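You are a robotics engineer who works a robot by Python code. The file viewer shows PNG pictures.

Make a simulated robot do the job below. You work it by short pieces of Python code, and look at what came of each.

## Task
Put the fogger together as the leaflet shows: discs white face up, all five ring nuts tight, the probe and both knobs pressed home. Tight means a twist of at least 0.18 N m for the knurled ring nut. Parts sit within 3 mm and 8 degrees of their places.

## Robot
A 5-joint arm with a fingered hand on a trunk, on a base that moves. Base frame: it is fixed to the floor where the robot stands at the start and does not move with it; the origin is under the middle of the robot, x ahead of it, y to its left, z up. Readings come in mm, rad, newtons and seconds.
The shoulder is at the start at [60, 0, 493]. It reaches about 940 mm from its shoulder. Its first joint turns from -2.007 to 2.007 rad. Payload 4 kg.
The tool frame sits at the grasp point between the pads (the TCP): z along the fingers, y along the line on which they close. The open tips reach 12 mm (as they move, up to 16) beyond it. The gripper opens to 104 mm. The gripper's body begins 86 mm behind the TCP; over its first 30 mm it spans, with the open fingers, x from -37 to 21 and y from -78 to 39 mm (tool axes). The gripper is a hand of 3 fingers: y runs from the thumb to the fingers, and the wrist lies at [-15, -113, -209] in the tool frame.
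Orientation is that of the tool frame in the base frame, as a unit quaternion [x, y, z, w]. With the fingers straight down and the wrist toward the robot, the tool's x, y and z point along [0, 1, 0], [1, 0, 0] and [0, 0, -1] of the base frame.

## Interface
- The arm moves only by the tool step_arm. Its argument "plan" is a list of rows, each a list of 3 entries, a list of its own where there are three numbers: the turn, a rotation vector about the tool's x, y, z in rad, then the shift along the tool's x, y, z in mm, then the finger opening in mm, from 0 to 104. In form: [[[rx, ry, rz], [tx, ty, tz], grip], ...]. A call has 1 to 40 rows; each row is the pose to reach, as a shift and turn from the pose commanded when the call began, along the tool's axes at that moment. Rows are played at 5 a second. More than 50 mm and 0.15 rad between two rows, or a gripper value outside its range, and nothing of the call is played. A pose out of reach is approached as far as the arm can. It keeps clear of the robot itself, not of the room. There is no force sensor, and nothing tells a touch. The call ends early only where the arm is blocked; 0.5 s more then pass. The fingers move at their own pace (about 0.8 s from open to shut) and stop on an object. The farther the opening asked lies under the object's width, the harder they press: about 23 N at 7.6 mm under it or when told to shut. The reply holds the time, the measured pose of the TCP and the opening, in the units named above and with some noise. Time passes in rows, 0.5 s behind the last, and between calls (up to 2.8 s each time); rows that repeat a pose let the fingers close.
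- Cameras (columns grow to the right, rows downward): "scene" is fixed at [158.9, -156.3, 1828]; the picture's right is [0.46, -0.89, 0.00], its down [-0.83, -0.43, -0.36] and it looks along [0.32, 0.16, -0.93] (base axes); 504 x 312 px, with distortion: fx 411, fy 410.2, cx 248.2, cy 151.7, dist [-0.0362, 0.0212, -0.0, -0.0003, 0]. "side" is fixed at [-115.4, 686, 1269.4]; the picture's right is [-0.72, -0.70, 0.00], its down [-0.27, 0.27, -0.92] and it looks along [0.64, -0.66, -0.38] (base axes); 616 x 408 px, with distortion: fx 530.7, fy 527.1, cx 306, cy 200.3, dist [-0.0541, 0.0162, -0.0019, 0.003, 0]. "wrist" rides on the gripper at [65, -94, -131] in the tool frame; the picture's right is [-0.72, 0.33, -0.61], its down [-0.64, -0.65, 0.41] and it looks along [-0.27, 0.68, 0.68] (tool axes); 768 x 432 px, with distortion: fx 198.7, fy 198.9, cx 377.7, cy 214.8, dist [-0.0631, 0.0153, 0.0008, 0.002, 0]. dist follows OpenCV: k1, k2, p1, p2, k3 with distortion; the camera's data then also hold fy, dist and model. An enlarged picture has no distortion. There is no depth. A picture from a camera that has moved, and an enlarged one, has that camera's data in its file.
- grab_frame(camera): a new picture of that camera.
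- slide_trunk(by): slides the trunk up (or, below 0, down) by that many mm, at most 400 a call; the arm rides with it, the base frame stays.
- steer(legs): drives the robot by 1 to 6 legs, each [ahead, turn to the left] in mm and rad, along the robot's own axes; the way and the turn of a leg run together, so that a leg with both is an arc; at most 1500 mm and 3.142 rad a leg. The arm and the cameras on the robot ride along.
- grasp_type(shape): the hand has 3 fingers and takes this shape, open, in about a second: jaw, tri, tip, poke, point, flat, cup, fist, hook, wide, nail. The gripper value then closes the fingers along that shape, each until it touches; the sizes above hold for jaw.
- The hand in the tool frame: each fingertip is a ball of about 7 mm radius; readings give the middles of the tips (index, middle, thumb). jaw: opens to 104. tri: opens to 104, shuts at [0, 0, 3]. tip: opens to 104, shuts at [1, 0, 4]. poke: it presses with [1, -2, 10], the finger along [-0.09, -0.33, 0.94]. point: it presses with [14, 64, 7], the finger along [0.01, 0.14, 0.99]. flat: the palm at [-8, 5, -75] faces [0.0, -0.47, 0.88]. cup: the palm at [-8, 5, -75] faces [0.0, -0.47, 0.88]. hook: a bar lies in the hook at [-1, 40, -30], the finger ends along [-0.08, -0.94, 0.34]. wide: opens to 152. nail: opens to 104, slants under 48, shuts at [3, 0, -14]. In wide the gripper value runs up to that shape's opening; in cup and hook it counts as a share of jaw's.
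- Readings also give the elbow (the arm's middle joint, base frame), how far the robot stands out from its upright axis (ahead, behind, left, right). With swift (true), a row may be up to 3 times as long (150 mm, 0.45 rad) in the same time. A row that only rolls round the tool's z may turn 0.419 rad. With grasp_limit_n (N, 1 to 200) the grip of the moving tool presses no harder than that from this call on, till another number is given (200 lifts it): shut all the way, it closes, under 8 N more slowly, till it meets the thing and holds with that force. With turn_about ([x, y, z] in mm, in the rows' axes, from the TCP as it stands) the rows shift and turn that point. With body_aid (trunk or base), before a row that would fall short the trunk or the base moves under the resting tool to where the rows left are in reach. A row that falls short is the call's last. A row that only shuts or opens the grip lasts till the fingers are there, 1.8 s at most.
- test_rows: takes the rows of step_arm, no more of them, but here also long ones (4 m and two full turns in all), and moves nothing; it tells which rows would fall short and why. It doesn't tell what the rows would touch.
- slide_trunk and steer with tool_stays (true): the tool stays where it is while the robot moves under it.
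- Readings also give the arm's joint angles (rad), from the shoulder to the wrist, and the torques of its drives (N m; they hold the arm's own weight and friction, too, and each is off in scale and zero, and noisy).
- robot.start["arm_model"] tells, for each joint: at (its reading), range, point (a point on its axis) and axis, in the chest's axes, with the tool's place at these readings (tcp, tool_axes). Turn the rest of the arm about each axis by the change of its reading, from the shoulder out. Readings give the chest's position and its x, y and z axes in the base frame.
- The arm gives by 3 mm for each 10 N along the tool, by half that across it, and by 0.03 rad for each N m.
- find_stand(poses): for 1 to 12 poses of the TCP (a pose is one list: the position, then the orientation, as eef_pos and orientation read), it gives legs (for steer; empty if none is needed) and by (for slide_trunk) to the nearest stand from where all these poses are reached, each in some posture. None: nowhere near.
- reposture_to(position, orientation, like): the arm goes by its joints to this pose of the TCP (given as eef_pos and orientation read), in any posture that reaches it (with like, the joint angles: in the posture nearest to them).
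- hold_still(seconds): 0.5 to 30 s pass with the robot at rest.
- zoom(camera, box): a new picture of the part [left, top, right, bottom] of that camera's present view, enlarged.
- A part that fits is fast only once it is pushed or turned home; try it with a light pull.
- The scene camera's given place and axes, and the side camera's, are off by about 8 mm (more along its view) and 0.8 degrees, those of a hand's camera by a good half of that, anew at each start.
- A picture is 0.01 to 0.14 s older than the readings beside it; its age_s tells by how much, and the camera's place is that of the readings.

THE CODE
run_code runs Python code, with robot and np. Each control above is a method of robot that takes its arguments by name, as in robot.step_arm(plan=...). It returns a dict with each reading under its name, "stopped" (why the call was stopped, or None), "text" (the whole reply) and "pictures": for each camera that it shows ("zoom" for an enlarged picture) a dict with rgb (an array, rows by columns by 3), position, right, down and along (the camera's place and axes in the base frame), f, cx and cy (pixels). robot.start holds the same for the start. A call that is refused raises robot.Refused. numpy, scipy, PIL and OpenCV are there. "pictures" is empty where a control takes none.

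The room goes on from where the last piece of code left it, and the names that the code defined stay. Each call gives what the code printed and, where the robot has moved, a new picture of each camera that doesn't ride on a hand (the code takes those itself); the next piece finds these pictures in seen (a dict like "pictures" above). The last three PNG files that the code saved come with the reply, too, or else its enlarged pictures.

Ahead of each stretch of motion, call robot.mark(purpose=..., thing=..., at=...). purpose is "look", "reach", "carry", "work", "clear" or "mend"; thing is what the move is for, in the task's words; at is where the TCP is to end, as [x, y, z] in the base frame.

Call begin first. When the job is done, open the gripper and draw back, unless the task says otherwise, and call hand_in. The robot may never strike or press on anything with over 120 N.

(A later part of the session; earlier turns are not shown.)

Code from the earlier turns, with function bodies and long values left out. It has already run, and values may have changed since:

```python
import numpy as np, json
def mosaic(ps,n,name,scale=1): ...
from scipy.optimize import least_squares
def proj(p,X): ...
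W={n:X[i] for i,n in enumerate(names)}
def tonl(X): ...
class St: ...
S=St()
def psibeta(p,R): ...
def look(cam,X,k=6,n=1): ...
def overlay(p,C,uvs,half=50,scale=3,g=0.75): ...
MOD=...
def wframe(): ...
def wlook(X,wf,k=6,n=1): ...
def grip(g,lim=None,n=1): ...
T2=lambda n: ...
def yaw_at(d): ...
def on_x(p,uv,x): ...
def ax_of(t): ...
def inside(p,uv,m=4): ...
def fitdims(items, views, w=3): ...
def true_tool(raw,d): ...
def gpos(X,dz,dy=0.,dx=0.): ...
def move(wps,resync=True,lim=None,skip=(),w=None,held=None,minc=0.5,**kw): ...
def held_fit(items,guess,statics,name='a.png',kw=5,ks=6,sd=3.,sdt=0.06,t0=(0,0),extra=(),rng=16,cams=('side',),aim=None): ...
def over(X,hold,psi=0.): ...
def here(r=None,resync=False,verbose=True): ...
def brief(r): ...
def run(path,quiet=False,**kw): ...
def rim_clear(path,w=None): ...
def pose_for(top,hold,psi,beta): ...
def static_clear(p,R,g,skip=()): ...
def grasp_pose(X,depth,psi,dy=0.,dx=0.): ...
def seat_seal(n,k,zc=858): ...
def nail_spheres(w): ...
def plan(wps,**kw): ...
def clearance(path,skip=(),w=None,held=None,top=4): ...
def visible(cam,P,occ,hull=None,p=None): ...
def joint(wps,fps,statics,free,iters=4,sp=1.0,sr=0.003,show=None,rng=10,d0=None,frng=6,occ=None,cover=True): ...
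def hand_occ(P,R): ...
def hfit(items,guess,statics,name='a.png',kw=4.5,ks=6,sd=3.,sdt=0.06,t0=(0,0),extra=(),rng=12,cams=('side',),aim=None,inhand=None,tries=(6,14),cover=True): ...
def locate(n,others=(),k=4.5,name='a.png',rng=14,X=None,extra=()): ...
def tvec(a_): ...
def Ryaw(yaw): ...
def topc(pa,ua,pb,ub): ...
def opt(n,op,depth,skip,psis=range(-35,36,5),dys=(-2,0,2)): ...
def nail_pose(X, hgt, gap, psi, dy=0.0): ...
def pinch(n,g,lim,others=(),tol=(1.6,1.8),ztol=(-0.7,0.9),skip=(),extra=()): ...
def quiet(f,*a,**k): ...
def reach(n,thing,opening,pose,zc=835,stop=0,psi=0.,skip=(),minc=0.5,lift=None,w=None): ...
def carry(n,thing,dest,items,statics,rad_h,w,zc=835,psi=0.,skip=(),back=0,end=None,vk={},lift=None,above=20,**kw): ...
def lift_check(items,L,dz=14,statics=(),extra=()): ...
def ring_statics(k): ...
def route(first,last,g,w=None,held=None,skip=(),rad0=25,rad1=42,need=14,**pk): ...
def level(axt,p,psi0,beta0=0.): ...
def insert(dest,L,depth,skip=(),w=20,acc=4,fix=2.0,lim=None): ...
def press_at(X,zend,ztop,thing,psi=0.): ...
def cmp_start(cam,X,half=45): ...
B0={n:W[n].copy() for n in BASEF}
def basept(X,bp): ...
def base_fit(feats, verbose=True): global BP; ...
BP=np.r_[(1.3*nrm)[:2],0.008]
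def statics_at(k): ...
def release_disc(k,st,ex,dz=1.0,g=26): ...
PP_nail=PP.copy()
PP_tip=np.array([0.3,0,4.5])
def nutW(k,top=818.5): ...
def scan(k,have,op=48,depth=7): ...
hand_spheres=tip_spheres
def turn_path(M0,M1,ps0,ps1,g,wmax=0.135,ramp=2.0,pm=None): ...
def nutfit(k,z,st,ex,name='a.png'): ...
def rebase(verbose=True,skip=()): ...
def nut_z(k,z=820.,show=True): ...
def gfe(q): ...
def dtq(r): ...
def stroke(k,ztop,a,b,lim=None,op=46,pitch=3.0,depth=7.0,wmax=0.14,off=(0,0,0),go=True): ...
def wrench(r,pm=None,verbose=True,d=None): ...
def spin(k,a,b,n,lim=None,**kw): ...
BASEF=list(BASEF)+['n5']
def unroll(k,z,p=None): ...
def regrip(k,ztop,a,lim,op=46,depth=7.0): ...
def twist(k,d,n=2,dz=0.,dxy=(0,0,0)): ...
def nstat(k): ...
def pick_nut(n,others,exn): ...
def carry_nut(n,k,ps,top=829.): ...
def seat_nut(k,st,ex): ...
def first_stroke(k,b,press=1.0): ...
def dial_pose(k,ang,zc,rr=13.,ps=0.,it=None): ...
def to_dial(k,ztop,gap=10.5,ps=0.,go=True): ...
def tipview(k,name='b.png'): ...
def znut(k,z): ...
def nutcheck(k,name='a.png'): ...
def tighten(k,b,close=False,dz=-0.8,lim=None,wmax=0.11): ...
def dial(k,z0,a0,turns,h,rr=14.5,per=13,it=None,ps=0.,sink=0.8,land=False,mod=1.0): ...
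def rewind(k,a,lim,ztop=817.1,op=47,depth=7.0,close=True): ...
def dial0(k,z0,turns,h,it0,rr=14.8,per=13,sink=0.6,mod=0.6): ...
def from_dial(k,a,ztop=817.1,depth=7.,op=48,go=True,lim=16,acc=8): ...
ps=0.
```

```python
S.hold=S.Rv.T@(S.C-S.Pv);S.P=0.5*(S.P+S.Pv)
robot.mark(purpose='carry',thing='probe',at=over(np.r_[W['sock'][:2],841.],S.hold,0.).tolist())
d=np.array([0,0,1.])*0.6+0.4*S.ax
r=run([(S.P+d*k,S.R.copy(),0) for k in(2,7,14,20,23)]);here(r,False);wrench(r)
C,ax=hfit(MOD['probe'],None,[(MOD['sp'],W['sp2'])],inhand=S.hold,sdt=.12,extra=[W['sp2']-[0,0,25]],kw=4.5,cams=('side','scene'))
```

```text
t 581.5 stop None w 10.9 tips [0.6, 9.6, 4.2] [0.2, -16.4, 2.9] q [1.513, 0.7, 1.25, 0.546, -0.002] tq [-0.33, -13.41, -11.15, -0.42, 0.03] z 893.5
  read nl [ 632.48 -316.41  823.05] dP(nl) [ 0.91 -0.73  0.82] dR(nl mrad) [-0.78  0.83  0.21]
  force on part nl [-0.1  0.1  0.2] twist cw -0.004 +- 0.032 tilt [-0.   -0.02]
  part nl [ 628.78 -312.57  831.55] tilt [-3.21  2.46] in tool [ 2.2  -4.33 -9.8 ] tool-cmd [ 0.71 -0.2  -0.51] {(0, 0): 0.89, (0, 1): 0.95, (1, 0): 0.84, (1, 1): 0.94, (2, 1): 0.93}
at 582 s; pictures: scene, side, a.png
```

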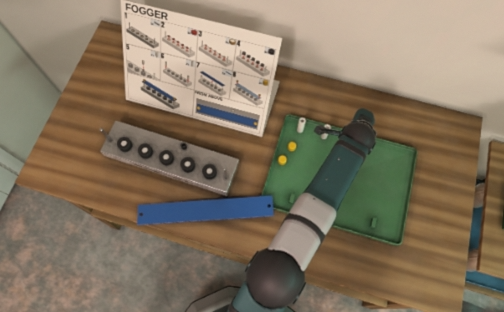

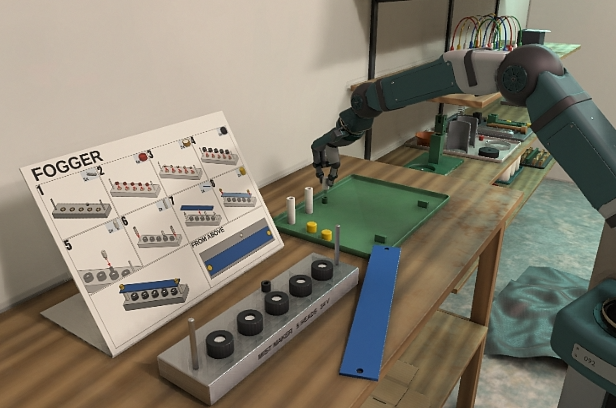

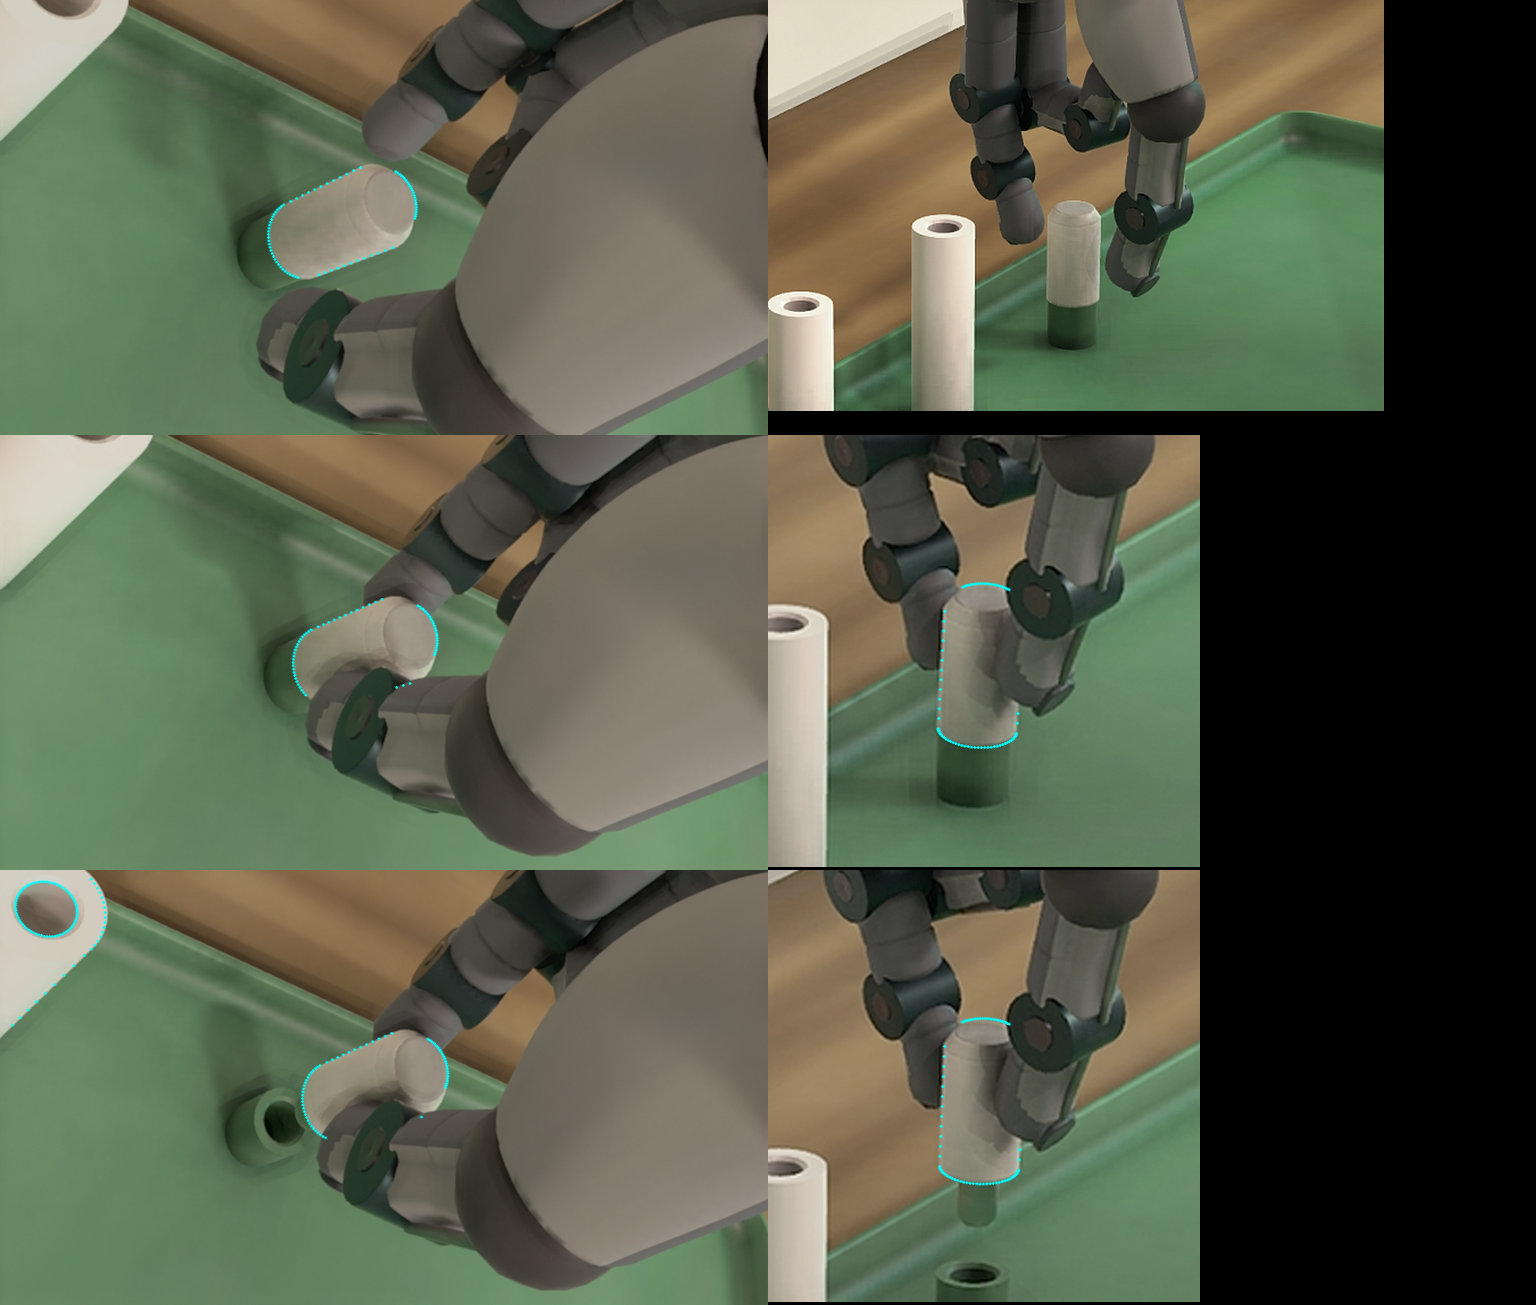

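```python
PROBE=MOD['probe']+[('s',3.9,-33,-38)]
def carry2(n,thing,dest,items,statics,rad_h,w,zc=835,skip=(),end=5,vk={},lift=None,above=20,psi=None,fit=True,**kw):
    # carries with the part's axis set upright on the way
    S.hold=S.Rv.T@(S.C-S.Pv);axt=S.Rv.T@S.ax;S.axt=axt;S.P=0.5*(S.P+S.Pv)
    if n in W: del W[n]
    ps,be=level(axt,dest,S.psi if psi is None else psi);print('  psi,beta',np.degrees([ps,be]))
    tgt=pose_for(dest,S.hold,ps,be);robot.mark(purpose='carry',thing=thing,at=(tgt-[0,0,end]).tolist())
    up=S.P.copy();up[2]=lift or zc;ab=tgt.copy();ab[2]=max(zc,tgt[2]+above)
    ps0,b0=psibeta(S.P,S.R);S.heldgeo=(S.hold,)+tuple(rad_h);pk={'acc':9,**vk}
    wps,rad=route([(up,ps0,b0,S.grip)],[(ab,ps,be,S.grip),(tgt,ps,be,S.grip)],S.grip,w=w,held=S.heldgeo,skip=skip,rad0=30,rad1=22,**pk)
    r=move(wps,w=w,held=S.heldgeo,skip=('floor',)+tuple(skip),rad=rad,resync=False,**pk)
    S.psi=ps;S.beta=be
    if fit: return hfit(items,None,statics,inhand=S.hold,**kw)
stS=[(MOD['sock'],W['sock']),(MOD['nut'],W['n3']),(MOD['nut'],W['n4'])];exS=[W['n3']-[0,0,8],W['n4']-[0,0,8]]
C,ax=carry2('probe','probe',np.r_[W['sock'][:2],856.],PROBE,stS,(8,41),12,zc=872,end=15,extra=exS,cams=('side','scene'),kw=4)
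print('tip off',tonl(C-40.5*ax-W['sock']))
```

```text
psi,beta [-2.08  4.07]
  clearance [('sock', (3.8, 'held', 16)), ('base', (17.2, 'held', 16)), ('sp2', (19.1, 'held', 4)), ('n4', (28.7, 'held', 16))]
t 585.4 stop None w 10.9 tips [0.6, 9.6, 4.2] [0.8, -16.5, 2.8] q [0.819, 0.361, 1.7, 0.506, 0.045] tq [-0.4, -10.65, -10.29, -0.47, 0.02] z 893.5
  read nl [481.62 115.41 847.3 ] dP(nl) [-0.41  0.42  1.44] dR(nl mrad) [ 0.1  -0.87 -0.54]
  part nl [477.65 116.68 856.09] tilt [0.35 0.65] in tool [ 2.66 -4.07 -9.79] tool-cmd [-0.36  0.63  0.12] {(0, 0): 0.84, (0, 1): 0.46, (0, 3): 0.81, (1, 0): 0.79, (1, 1): 0.58, (1, 3): 0.77, (2, 2): 0.42, (3, 3): 0.55}
tip off [-0.54  0.73  4.86]
at 585 s; pictures: scene, side, a.png
```

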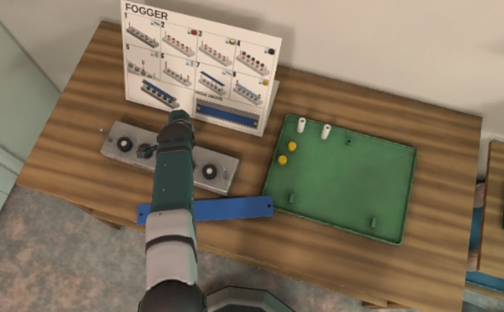

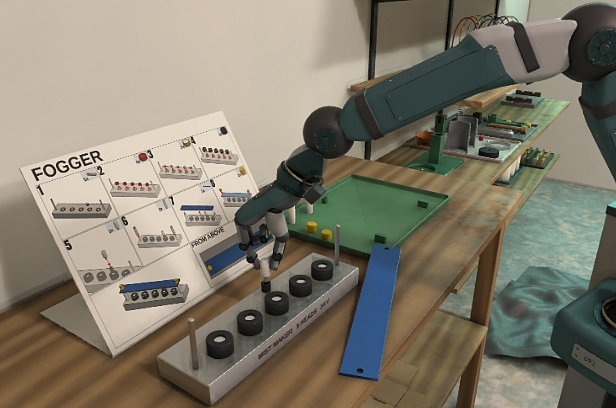

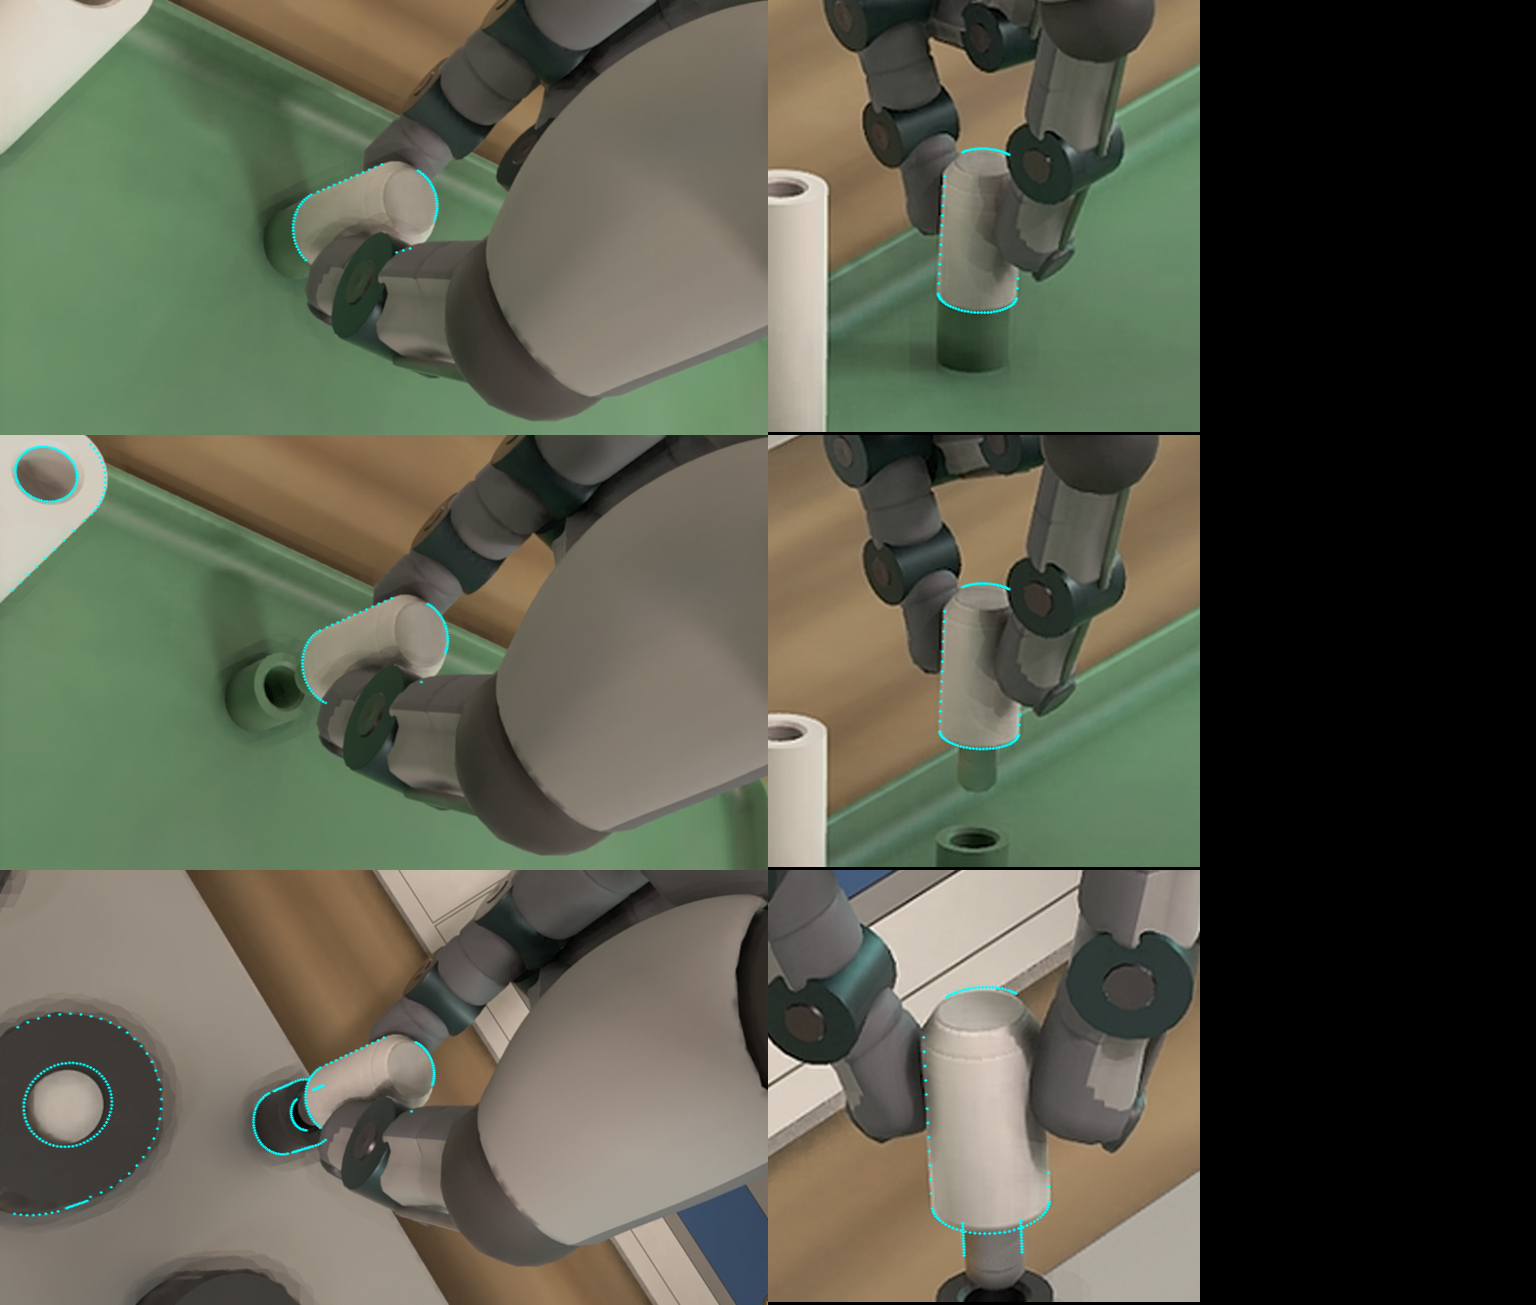

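```python
def circ(C,r,ax=np.array([0,0,1.]),n=36):
    u=np.cross(ax,[1,0,0]);u/=np.linalg.norm(u);v=np.cross(ax,u);a=np.linspace(0,2*np.pi,n,endpoint=False);return C+r*(np.outer(np.cos(a),u)+np.outer(np.sin(a),v))
p=look('side',W['sock']+[0,0,6],6,5)
pts=np.vstack([circ(W['sock'],8),circ(W['sock'],4.1),circ(C-39*ax,3.9,ax)])
wf=wframe();pw=wlook(W['sock']+[0,0,3],wf,6,3)
mosaic([overlay(p,W['sock']+[0,0,6],proj(p,pts),70,6,0.7),overlay(p,W['sock']+[0,0,6],[],70,6,0.7),pw['rgb']],2,'a.png')
print(tonl(p['right']))
```

```text
[-0.83 -0.55  0.  ]
at 585 s; pictures: a.png
```

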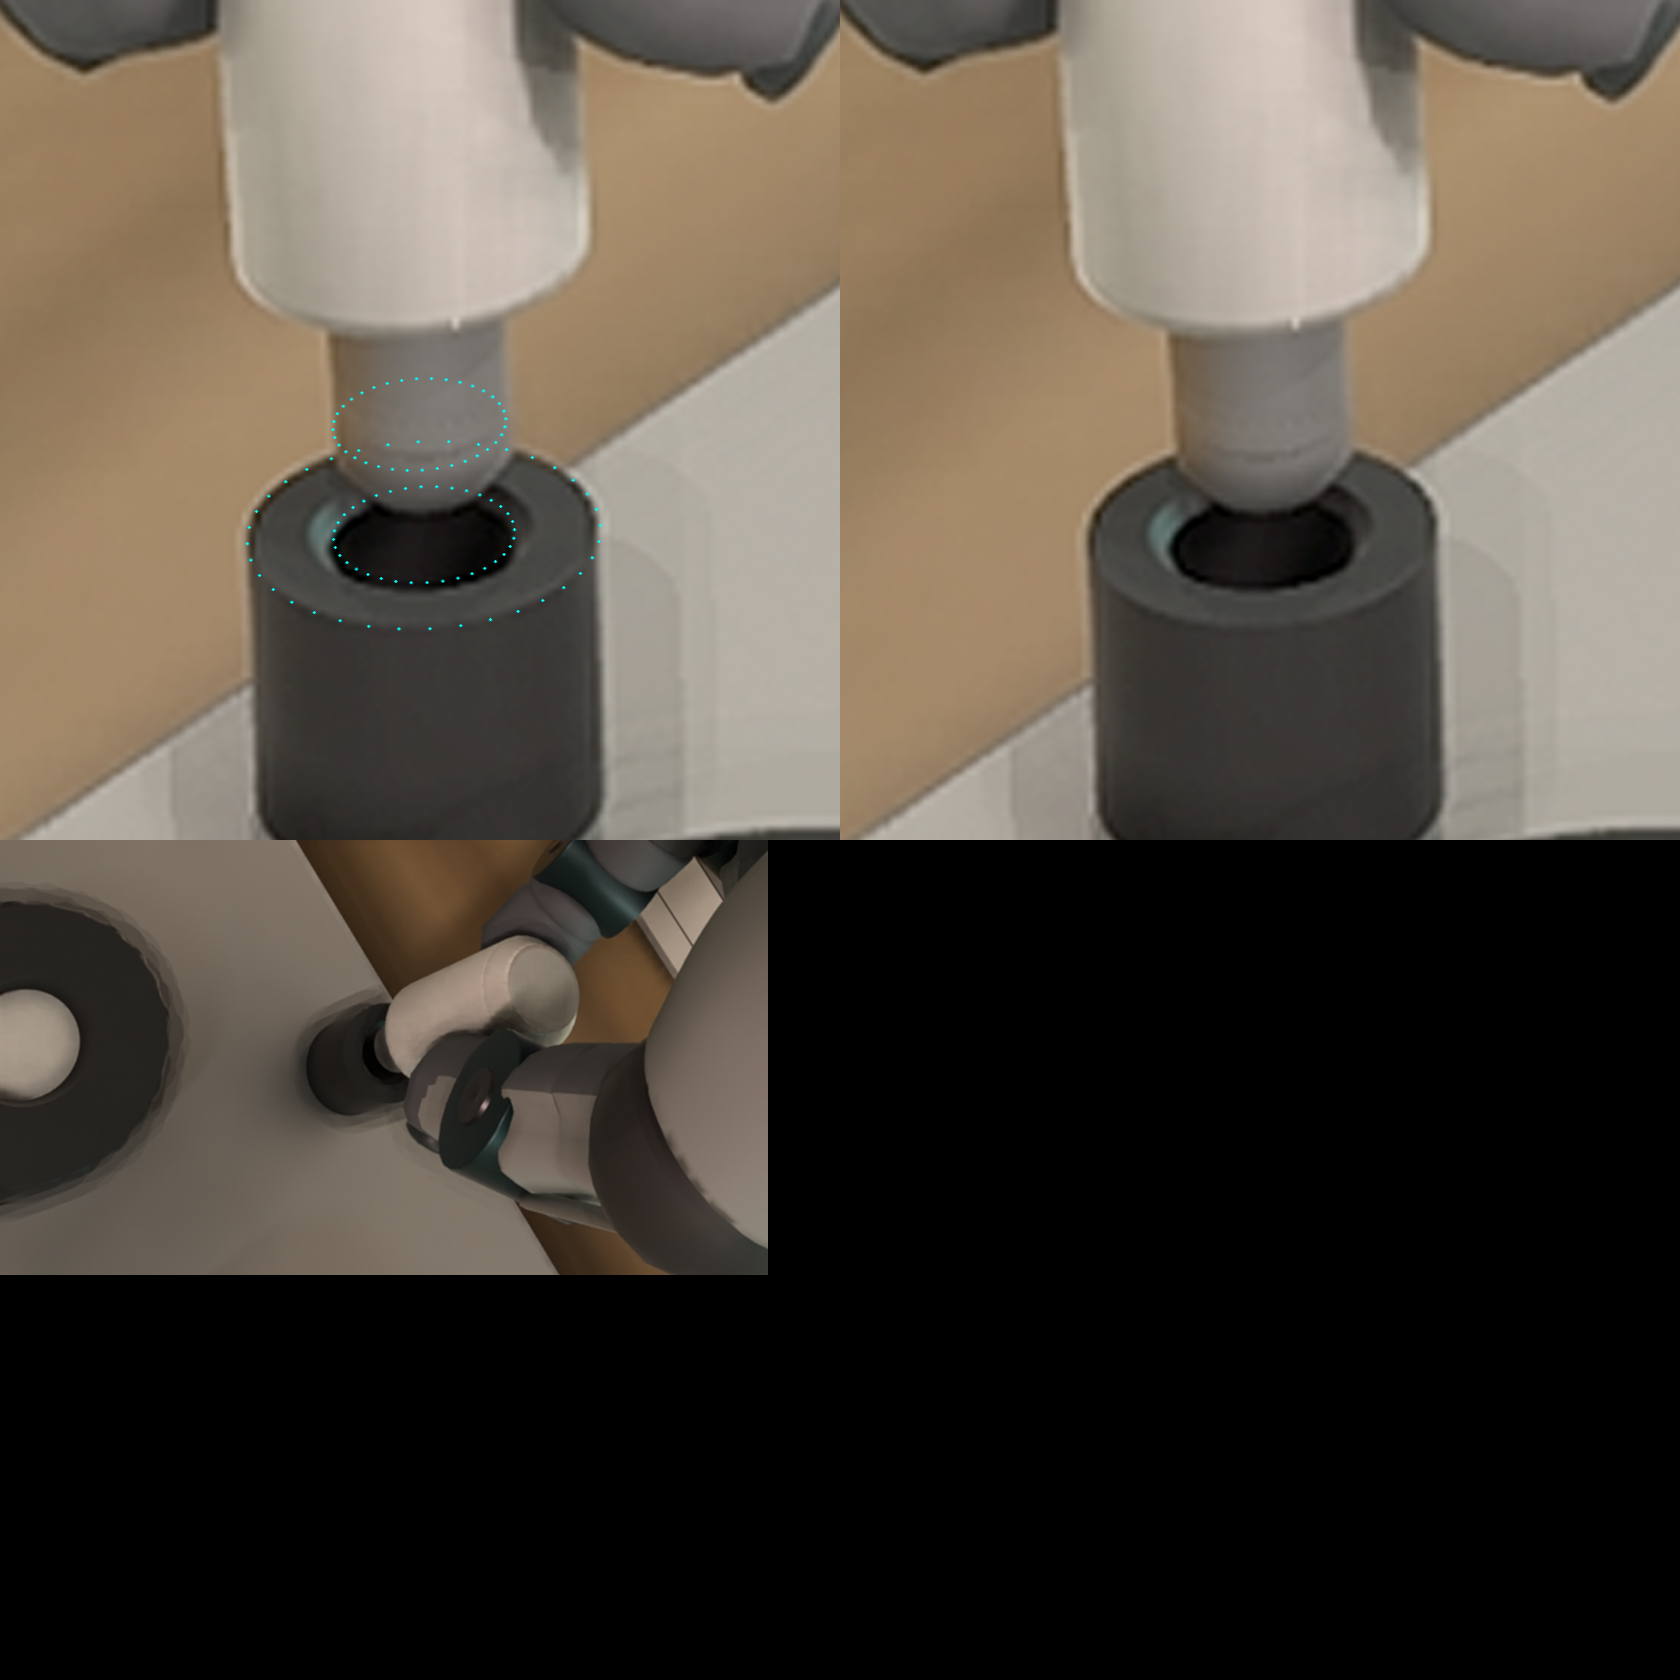

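```python
e=W['sock']-(C-41*ax);e[2]=0
P0=S.P.copy();dz=C[2]-840.3
robot.mark(purpose='work',thing='probe',at=(P0+e-[0,0,dz]).tolist())
path=[(P0+e*g-[0,0,dz*f],S.R.copy(),0) for f,g in((0.08,0.7),(0.22,1),(0.4,1),(0.6,1),(0.78,1),(0.92,1),(1,1))]
r=run(path,grasp_limit_n=12);here(r,False);wrench(r)
C,ax=hfit(MOD['probe'],None,stS,inhand=S.hold,extra=exS,cams=('side','scene'),kw=4)
p=look('side',W['sock']+[0,0,6],6,3);mosaic([overlay(p,W['sock']+[0,0,12],[],90,4,0.7)],1,'b.png')
```

```text
t 587.0 stop None w 9.6 tips [0.6, 9.6, 4.2] [1.6, -14.0, 1.6] q [0.82, 0.377, 1.714, 0.473, 0.044] tq [-0.36, -6.61, -5.48, 0.18, -0.04] z 893.6
  read nl [481.98 114.44 835.84] dP(nl) [-0.61  0.19  5.77] dR(nl mrad) [ 0.16 -2.68 -1.62]
  force on part nl [-0.3  0.1 -7.3] twist cw -0.001 +- 0.033 tilt [0.   0.08]
  part nl [482.16 116.23 842.33] tilt [3.71 1.42] in tool [ 1.52 -0.46 -7.66] tool-cmd [0.03 0.7  4.55] {(0, 0): 0.89, (0, 1): 0.47, (0, 3): 0.97, (1, 0): 0.82, (1, 1): 0.58, (1, 3): 0.94, (2, 2): 0.45, (3, 3): 0.42}
at 587 s; pictures: scene, side, a.png, b.png
```

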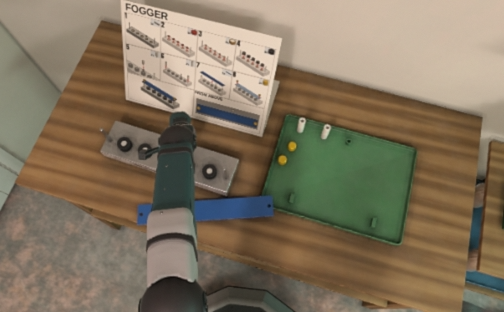

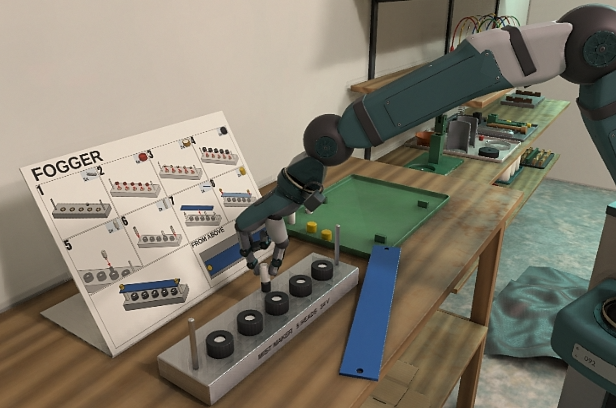

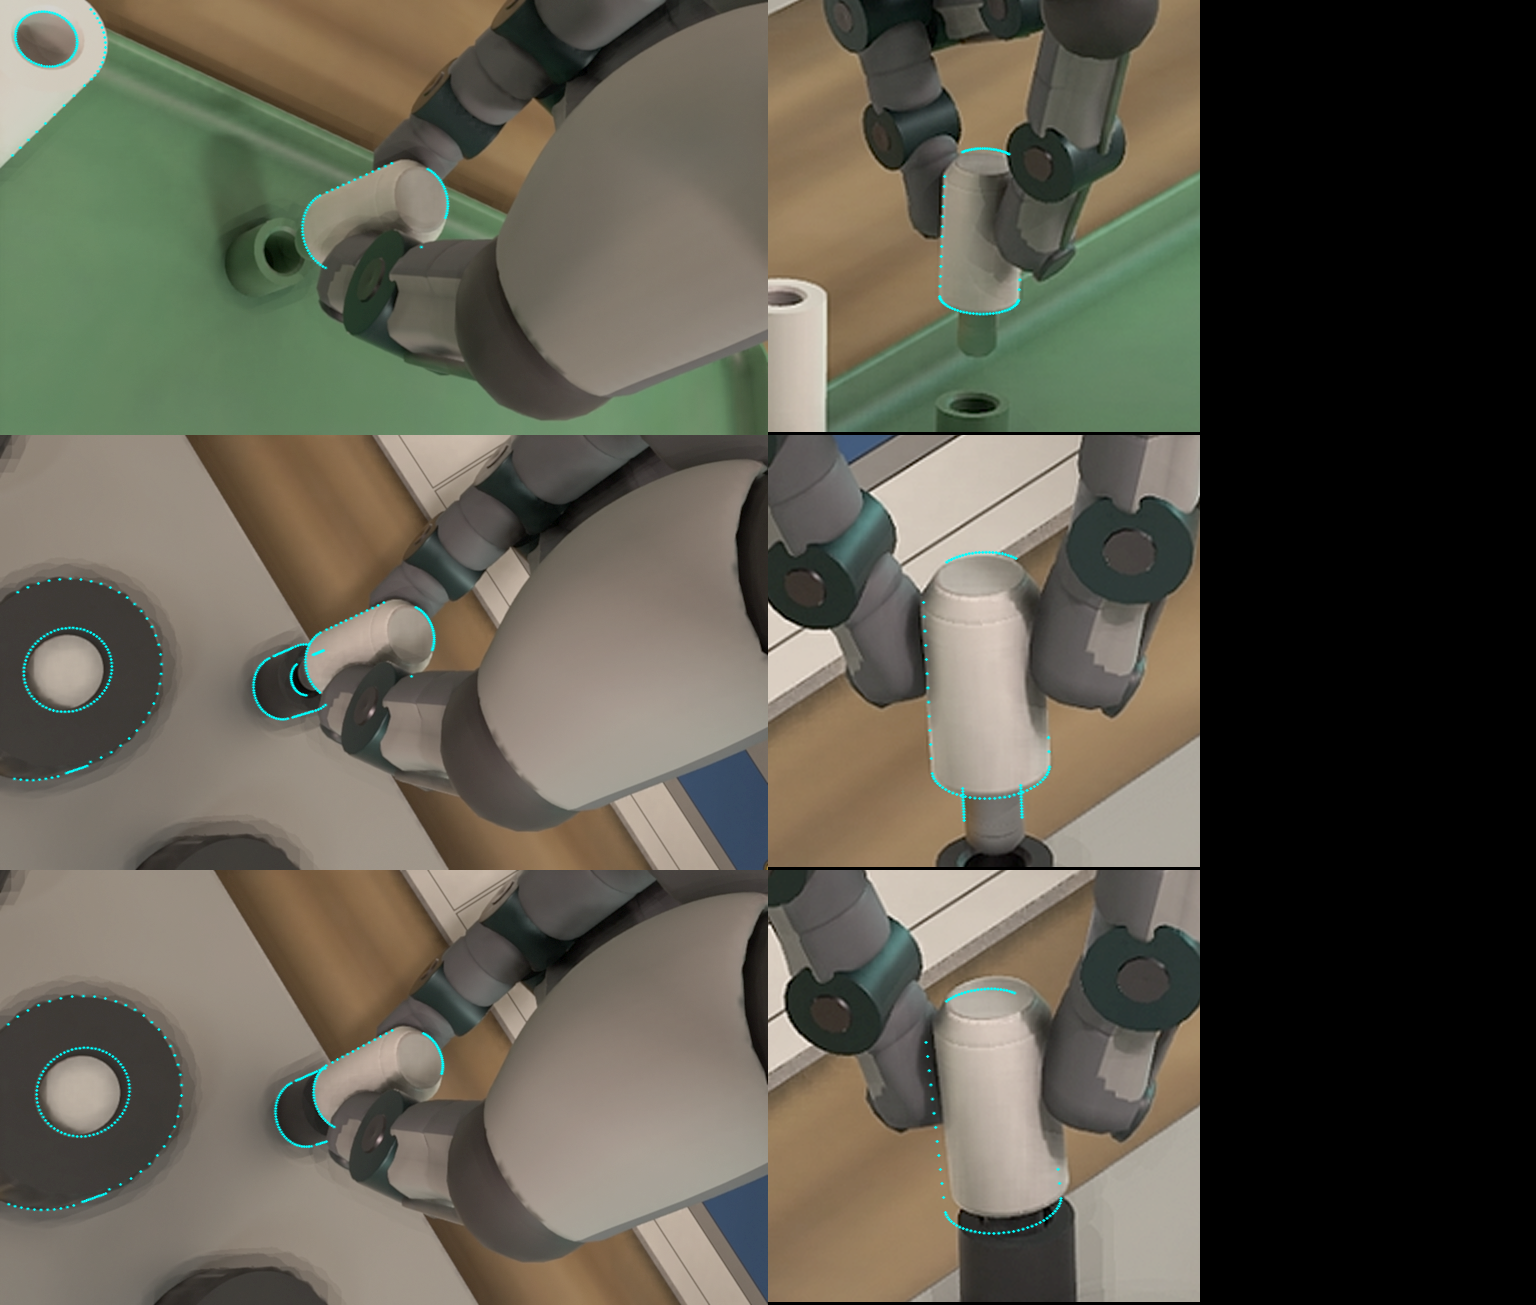

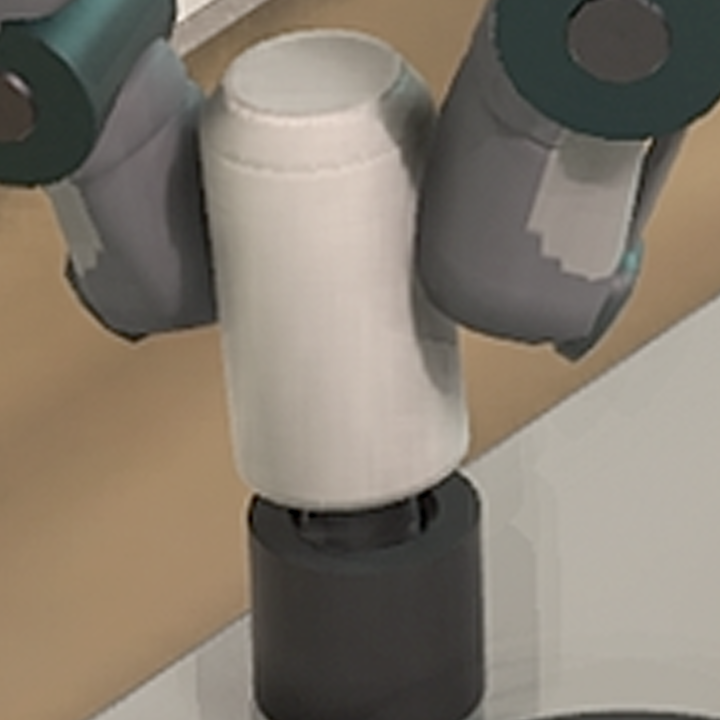

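```python
def probe_z(z0=842.,show=True):
    p=look('side',np.r_[W['sock'][:2],z0-15],6,4)
    X=np.r_[W['sock'][:2],z0-18]
    pts=np.vstack([circ(np.r_[W['sock'][:2],840.7],6,n=16),circ(np.r_[W['sock'][:2],810.7],7.9,n=16)])
    mosaic([overlay(p,X,proj(p,pts),100,4,0.7)],1,'b.png')
rad=S.R[:,1].copy();rad[2]=0;rad/=np.linalg.norm(rad)
P0=S.P.copy()
path=[(P0-1.6*rad*g-[0,0,d],S.R.copy(),0) for d,g in((0,0.6),(1.5,1),(3.5,1),(5.5,1),(6.5,1))]
r=run(path,grasp_limit_n=20);here(r,False);wrench(r);probe_z()
```

```text
t 588.3 stop None w 8.3 tips [0.6, 9.6, 4.2] [-0.3, -14.8, 2.2] q [0.82, 0.379, 1.728, 0.452, 0.044] tq [-0.67, -5.44, -1.91, 0.68, -0.05] z 893.2
  read nl [481.47 113.82 830.48] dP(nl) [0.38 0.15 6.91] dR(nl mrad) [ 1.71 -6.9  -1.04]
  force on part nl [ -2.1  -0.1 -10.3] twist cw 0.027 +- 0.033 tilt [0.   0.17]
at 588 s; pictures: scene, side, b.png
```

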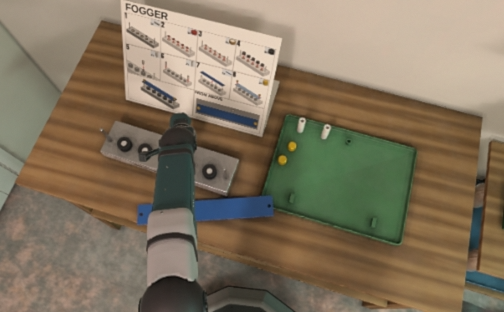

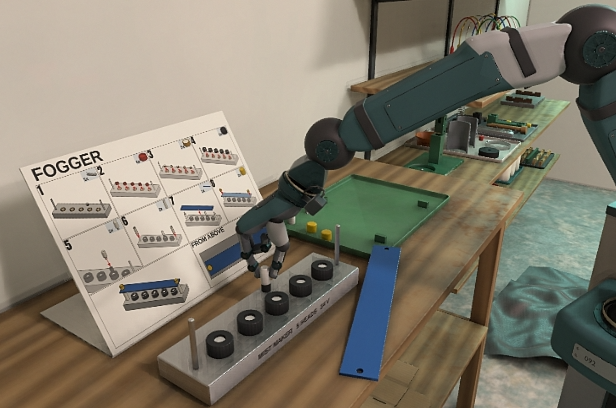

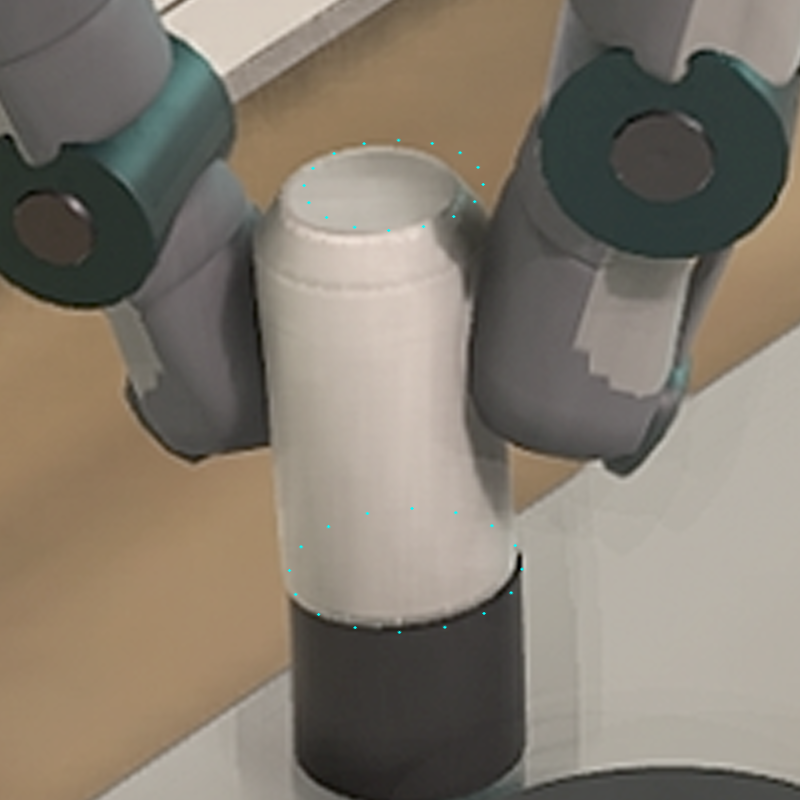

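```python
P0=S.P.copy()
path=[(P0-1.0*rad*g+[0,0,d],S.R.copy(),0) for d,g in((-1,0.7),(-2,1),(-2,1),(1,1),(4.5,.8),(7.5,.6),(8.5,.6))]
r=run(path);here(r,False);wrench(r);probe_z()
```

```text
t 589.9 stop None w 8.1 tips [0.6, 9.6, 4.2] [-0.3, -14.8, 2.2] q [0.82, 0.374, 1.728, 0.463, 0.044] tq [-0.31, -11.48, -10.24, 0.08, 0.0] z 893.1
  read nl [481.04 114.03 831.85] dP(nl) [ 0.51  0.58 -0.22] dR(nl mrad) [ 1.41 -2.26  0.13]
  force on part nl [-3.1 -1.4  2.7] twist cw -0.003 +- 0.033 tilt [-0.   -0.01]
at 590 s; pictures: scene, side, b.png
```

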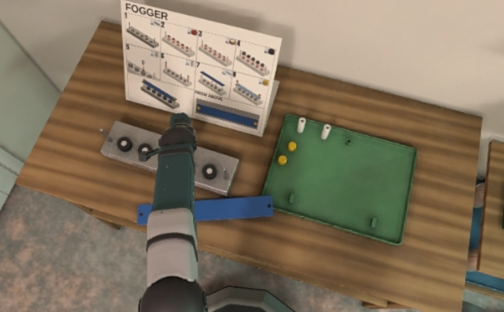

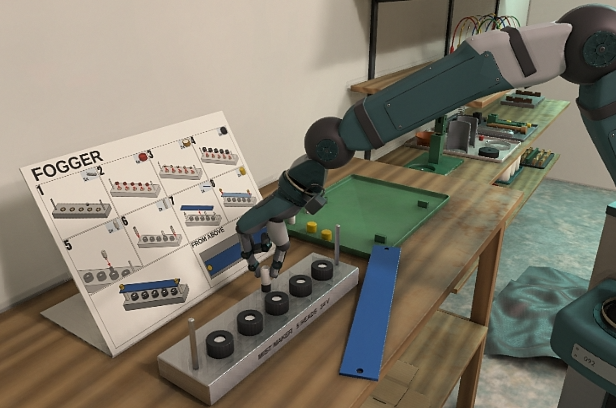

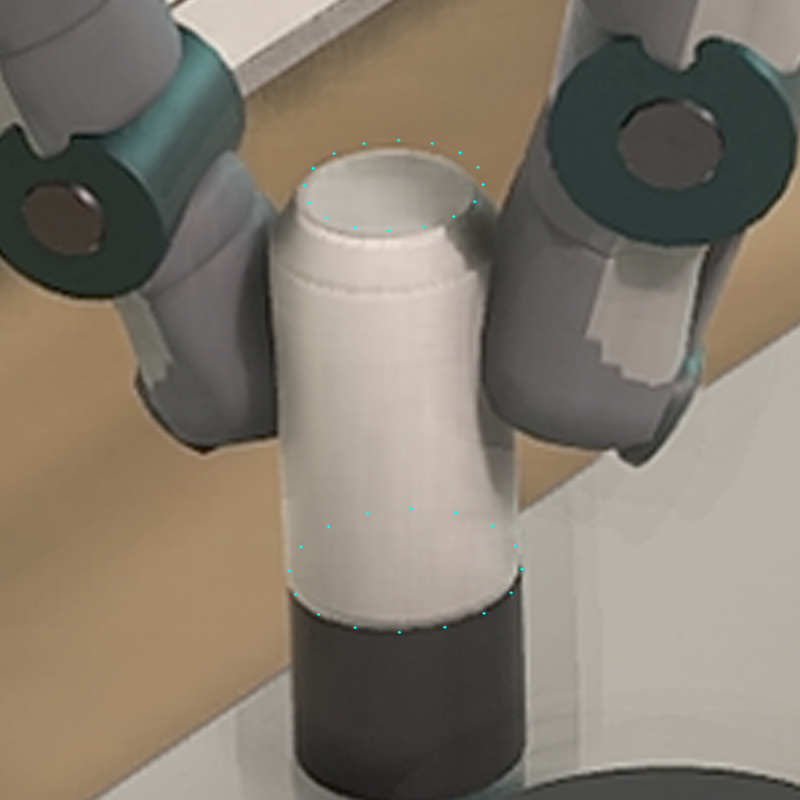

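```python
for dep in(7,9):
  for a in(0,-10,-15,-20,-25,-30):
    out=[]
    for post in('postL','postR'):
        p,R=grasp_pose(np.r_[W[post][:2],857.3],dep,np.radians(a),2.5)
        out.append([static_clear(p,R,g,())[:3] for g in(17,36)])
    out.append([static_clear(*grasp_pose(W[n],dep,np.radians(a),2.5),36,(n,))[:3] for n in('sp1','sp2')])
    print(dep,a,out)
for n in('sp1','sp2'):
    print(n,tonl(W[n]))
mosaic([look('side',W['sp1']-[0,0,30],8,2),look('scene',0.5*(W['sp1']+W['sp2'])-[0,0,30],8,2)],2,'a.png',1.3)
```

```text
7 0 [[('postL', 1.0, 'thumb'), ('postL', 4.8, 'middle')], [('postR', 1.0, 'thumb'), ('postR', 4.8, 'middle')], [('knob1', 36.0, 'thumb'), ('sp1', 52.9, 'thumb')]]
7 -10 [[('postL', 1.0, 'thumb'), ('postL', 6.8, 'middle')], [('postR', 1.0, 'thumb'), ('postR', 6.8, 'middle')], [('knob1', 36.0, 'thumb'), ('sp1', 48.7, 'thumb')]]
7 -15 [[('postL', 1.0, 'thumb'), ('postL', 8.1, 'middle')], [('postR', 1.0, 'thumb'), ('postR', 8.1, 'middle')], [('sp2', 35.6, 'middle'), ('sp1', 46.7, 'thumb')]]
7 -20 [[('postL', 1.0, 'thumb'), ('postL', 9.6, 'middle')], [('postR', 1.0, 'thumb'), ('postR', 9.6, 'middle')], [('sp2', 30.5, 'middle'), ('sp1', 44.6, 'thumb')]]
7 -25 [[('postL', 1.0, 'thumb'), ('postL', 10.5, 'thumb')], [('postR', 1.0, 'thumb'), ('postR', 10.5, 'thumb')], [('sp2', 25.0, 'middle'), ('sp1', 42.6, 'thumb')]]
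7 -30 [[('postL', 1.0, 'thumb'), ('postL', 10.5, 'thumb')], [('postR', 1.0, 'thumb'), ('postR', 10.5, 'thumb')], [('sp2', 19.6, 'middle'), ('sp1', 40.7, 'thumb')]]
9 0 [[('postL', 1.0, 'thumb'), ('postL', 3.5, 'middle')], [('postR', 1.0, 'thumb'), ('postR', 3.5, 'middle')], [('knob1', 34.4, 'thumb'), ('sp1', 52.9, 'thumb')]]
9 -10 [[('postL', 1.0, 'thumb'), ('postL', 5.9, 'middle')], [('postR', 1.0, 'thumb'), ('postR', 5.9, 'middle')], [('knob1', 34.5, 'thumb'), ('sp1', 48.7, 'thumb')]]
9 -15 [[('postL', 1.0, 'thumb'), ('postL', 7.4, 'middle')], [('postR', 1.0, 'thumb'), ('postR', 7.4, 'middle')], [('sp2', 34.7, 'middle'), ('sp1', 46.7, 'thumb')]]
9 -20 [[('postL', 1.0, 'thumb'), ('postL', 9.1, 'middle')], [('postR', 1.0, 'thumb'), ('postR', 9.1, 'middle')], [('sp2', 29.5, 'middle'), ('sp1', 44.6, 'thumb')]]
9 -25 [[('postL', 1.0, 'thumb'), ('postL', 10.5, 'thumb')], [('postR', 1.0, 'thumb'), ('postR', 10.5, 'thumb')], [('sp2', 23.9, 'middle'), ('sp1', 42.6, 'thumb')]]
9 -30 [[('postL', 1.0, 'thumb'), ('postL', 10.5, 'thumb')], [('postR', 1.0, 'thumb'), ('postR', 10.5, 'thumb')], [('sp2', 18.5, 'middle'), ('sp1', 40.7, 'thumb')]]
sp1 [ 632.93 -175.32  823.56]
sp2 [ 632.28 -245.26  823.56]
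at 590 s; pictures: a.png
```

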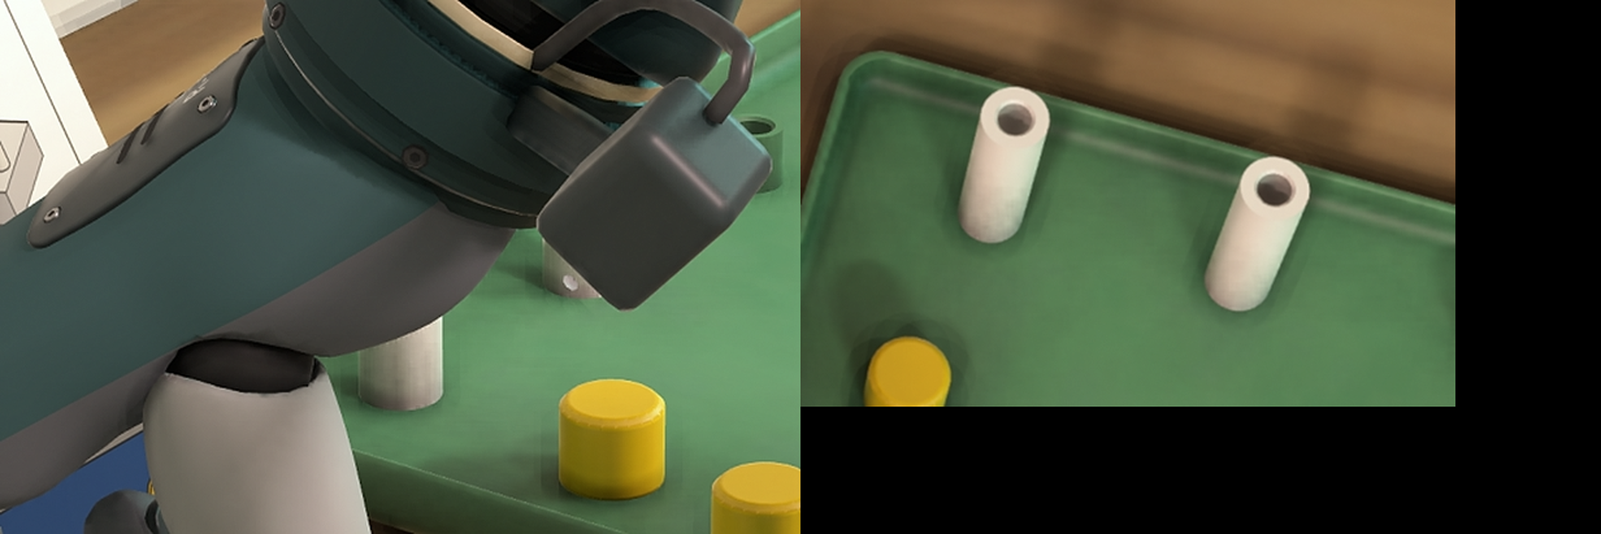

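```python
def addbase(nm,X):
    W[nm]=np.array(X,float);B0[nm]=least_squares(lambda v:basept(v,BP)-W[nm],W[nm]).x
    if nm not in BASEF: BASEF.append(nm)
addbase('probe',np.r_[W['sock'][:2],840.4])
robot.mark(purpose='clear',thing='probe',at=S.P.tolist())
grip(36,6)
ps=np.radians(-15)
r=reach('sp1','spacer',36,grasp_pose(W['sp1'],9,ps,dy=2.5),zc=868,stop=22,psi=ps,skip=('probe','sock'))
rebase();probe_z()
locate('sp1',['sp2','knob1'],extra=[W['knob1']-[0,0,8]],X=W['sp1']-[0,0,20])
```

```text
t 591.1 stop None w 37.8 tips [-0.5, 25.7, 3.7] [0.0, -25.6, 3.4] q [0.82, 0.372, 1.728, 0.468, 0.044] tq [-0.19, -9.94, -10.41, -0.41, 0.01] z 893.3
  read nl [479.38 113.65 833.41] dP(nl) [-1.15  0.2   1.34] dR(nl mrad) [-2.27  1.51 -0.35]
  at grasp ('sp2', 34.7, 'middle', np.float64(34.4)) via [array([540.,   0., 868.])]
  clearance [('n4', (11.2, 'thumb', 0)), ('leaflet', (14.3, 'index', 7)), ('d4', (20.7, 'thumb', 0)), ('s4', (23.2, 'thumb', 0))]
t 594.2 stop None w 37.7 tips [0.0, 25.7, 3.7] [0.0, -25.6, 3.4] q [1.33, 0.59, 1.403, 0.476, 0.33] tq [0.08, -12.7, -10.4, -0.52, 0.0] z 893.3
  read nl [ 633.83 -177.59  842.14] dP(nl) [-1.   -0.26  1.23] dR(nl mrad) [-2.18  0.65 -0.39]
base shift nl [2.14 2.88] yaw deg -1.811 change [ 0.02 -0.04] 0.016 13 rms 0.32
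  seen: tool-cmd [-1.32  0.25  0.22] sp1 in tool [-2.15 -1.14 17.5 ] [0.73, 0.81]
at 594 s; pictures: scene, side, b.png, a.png
```

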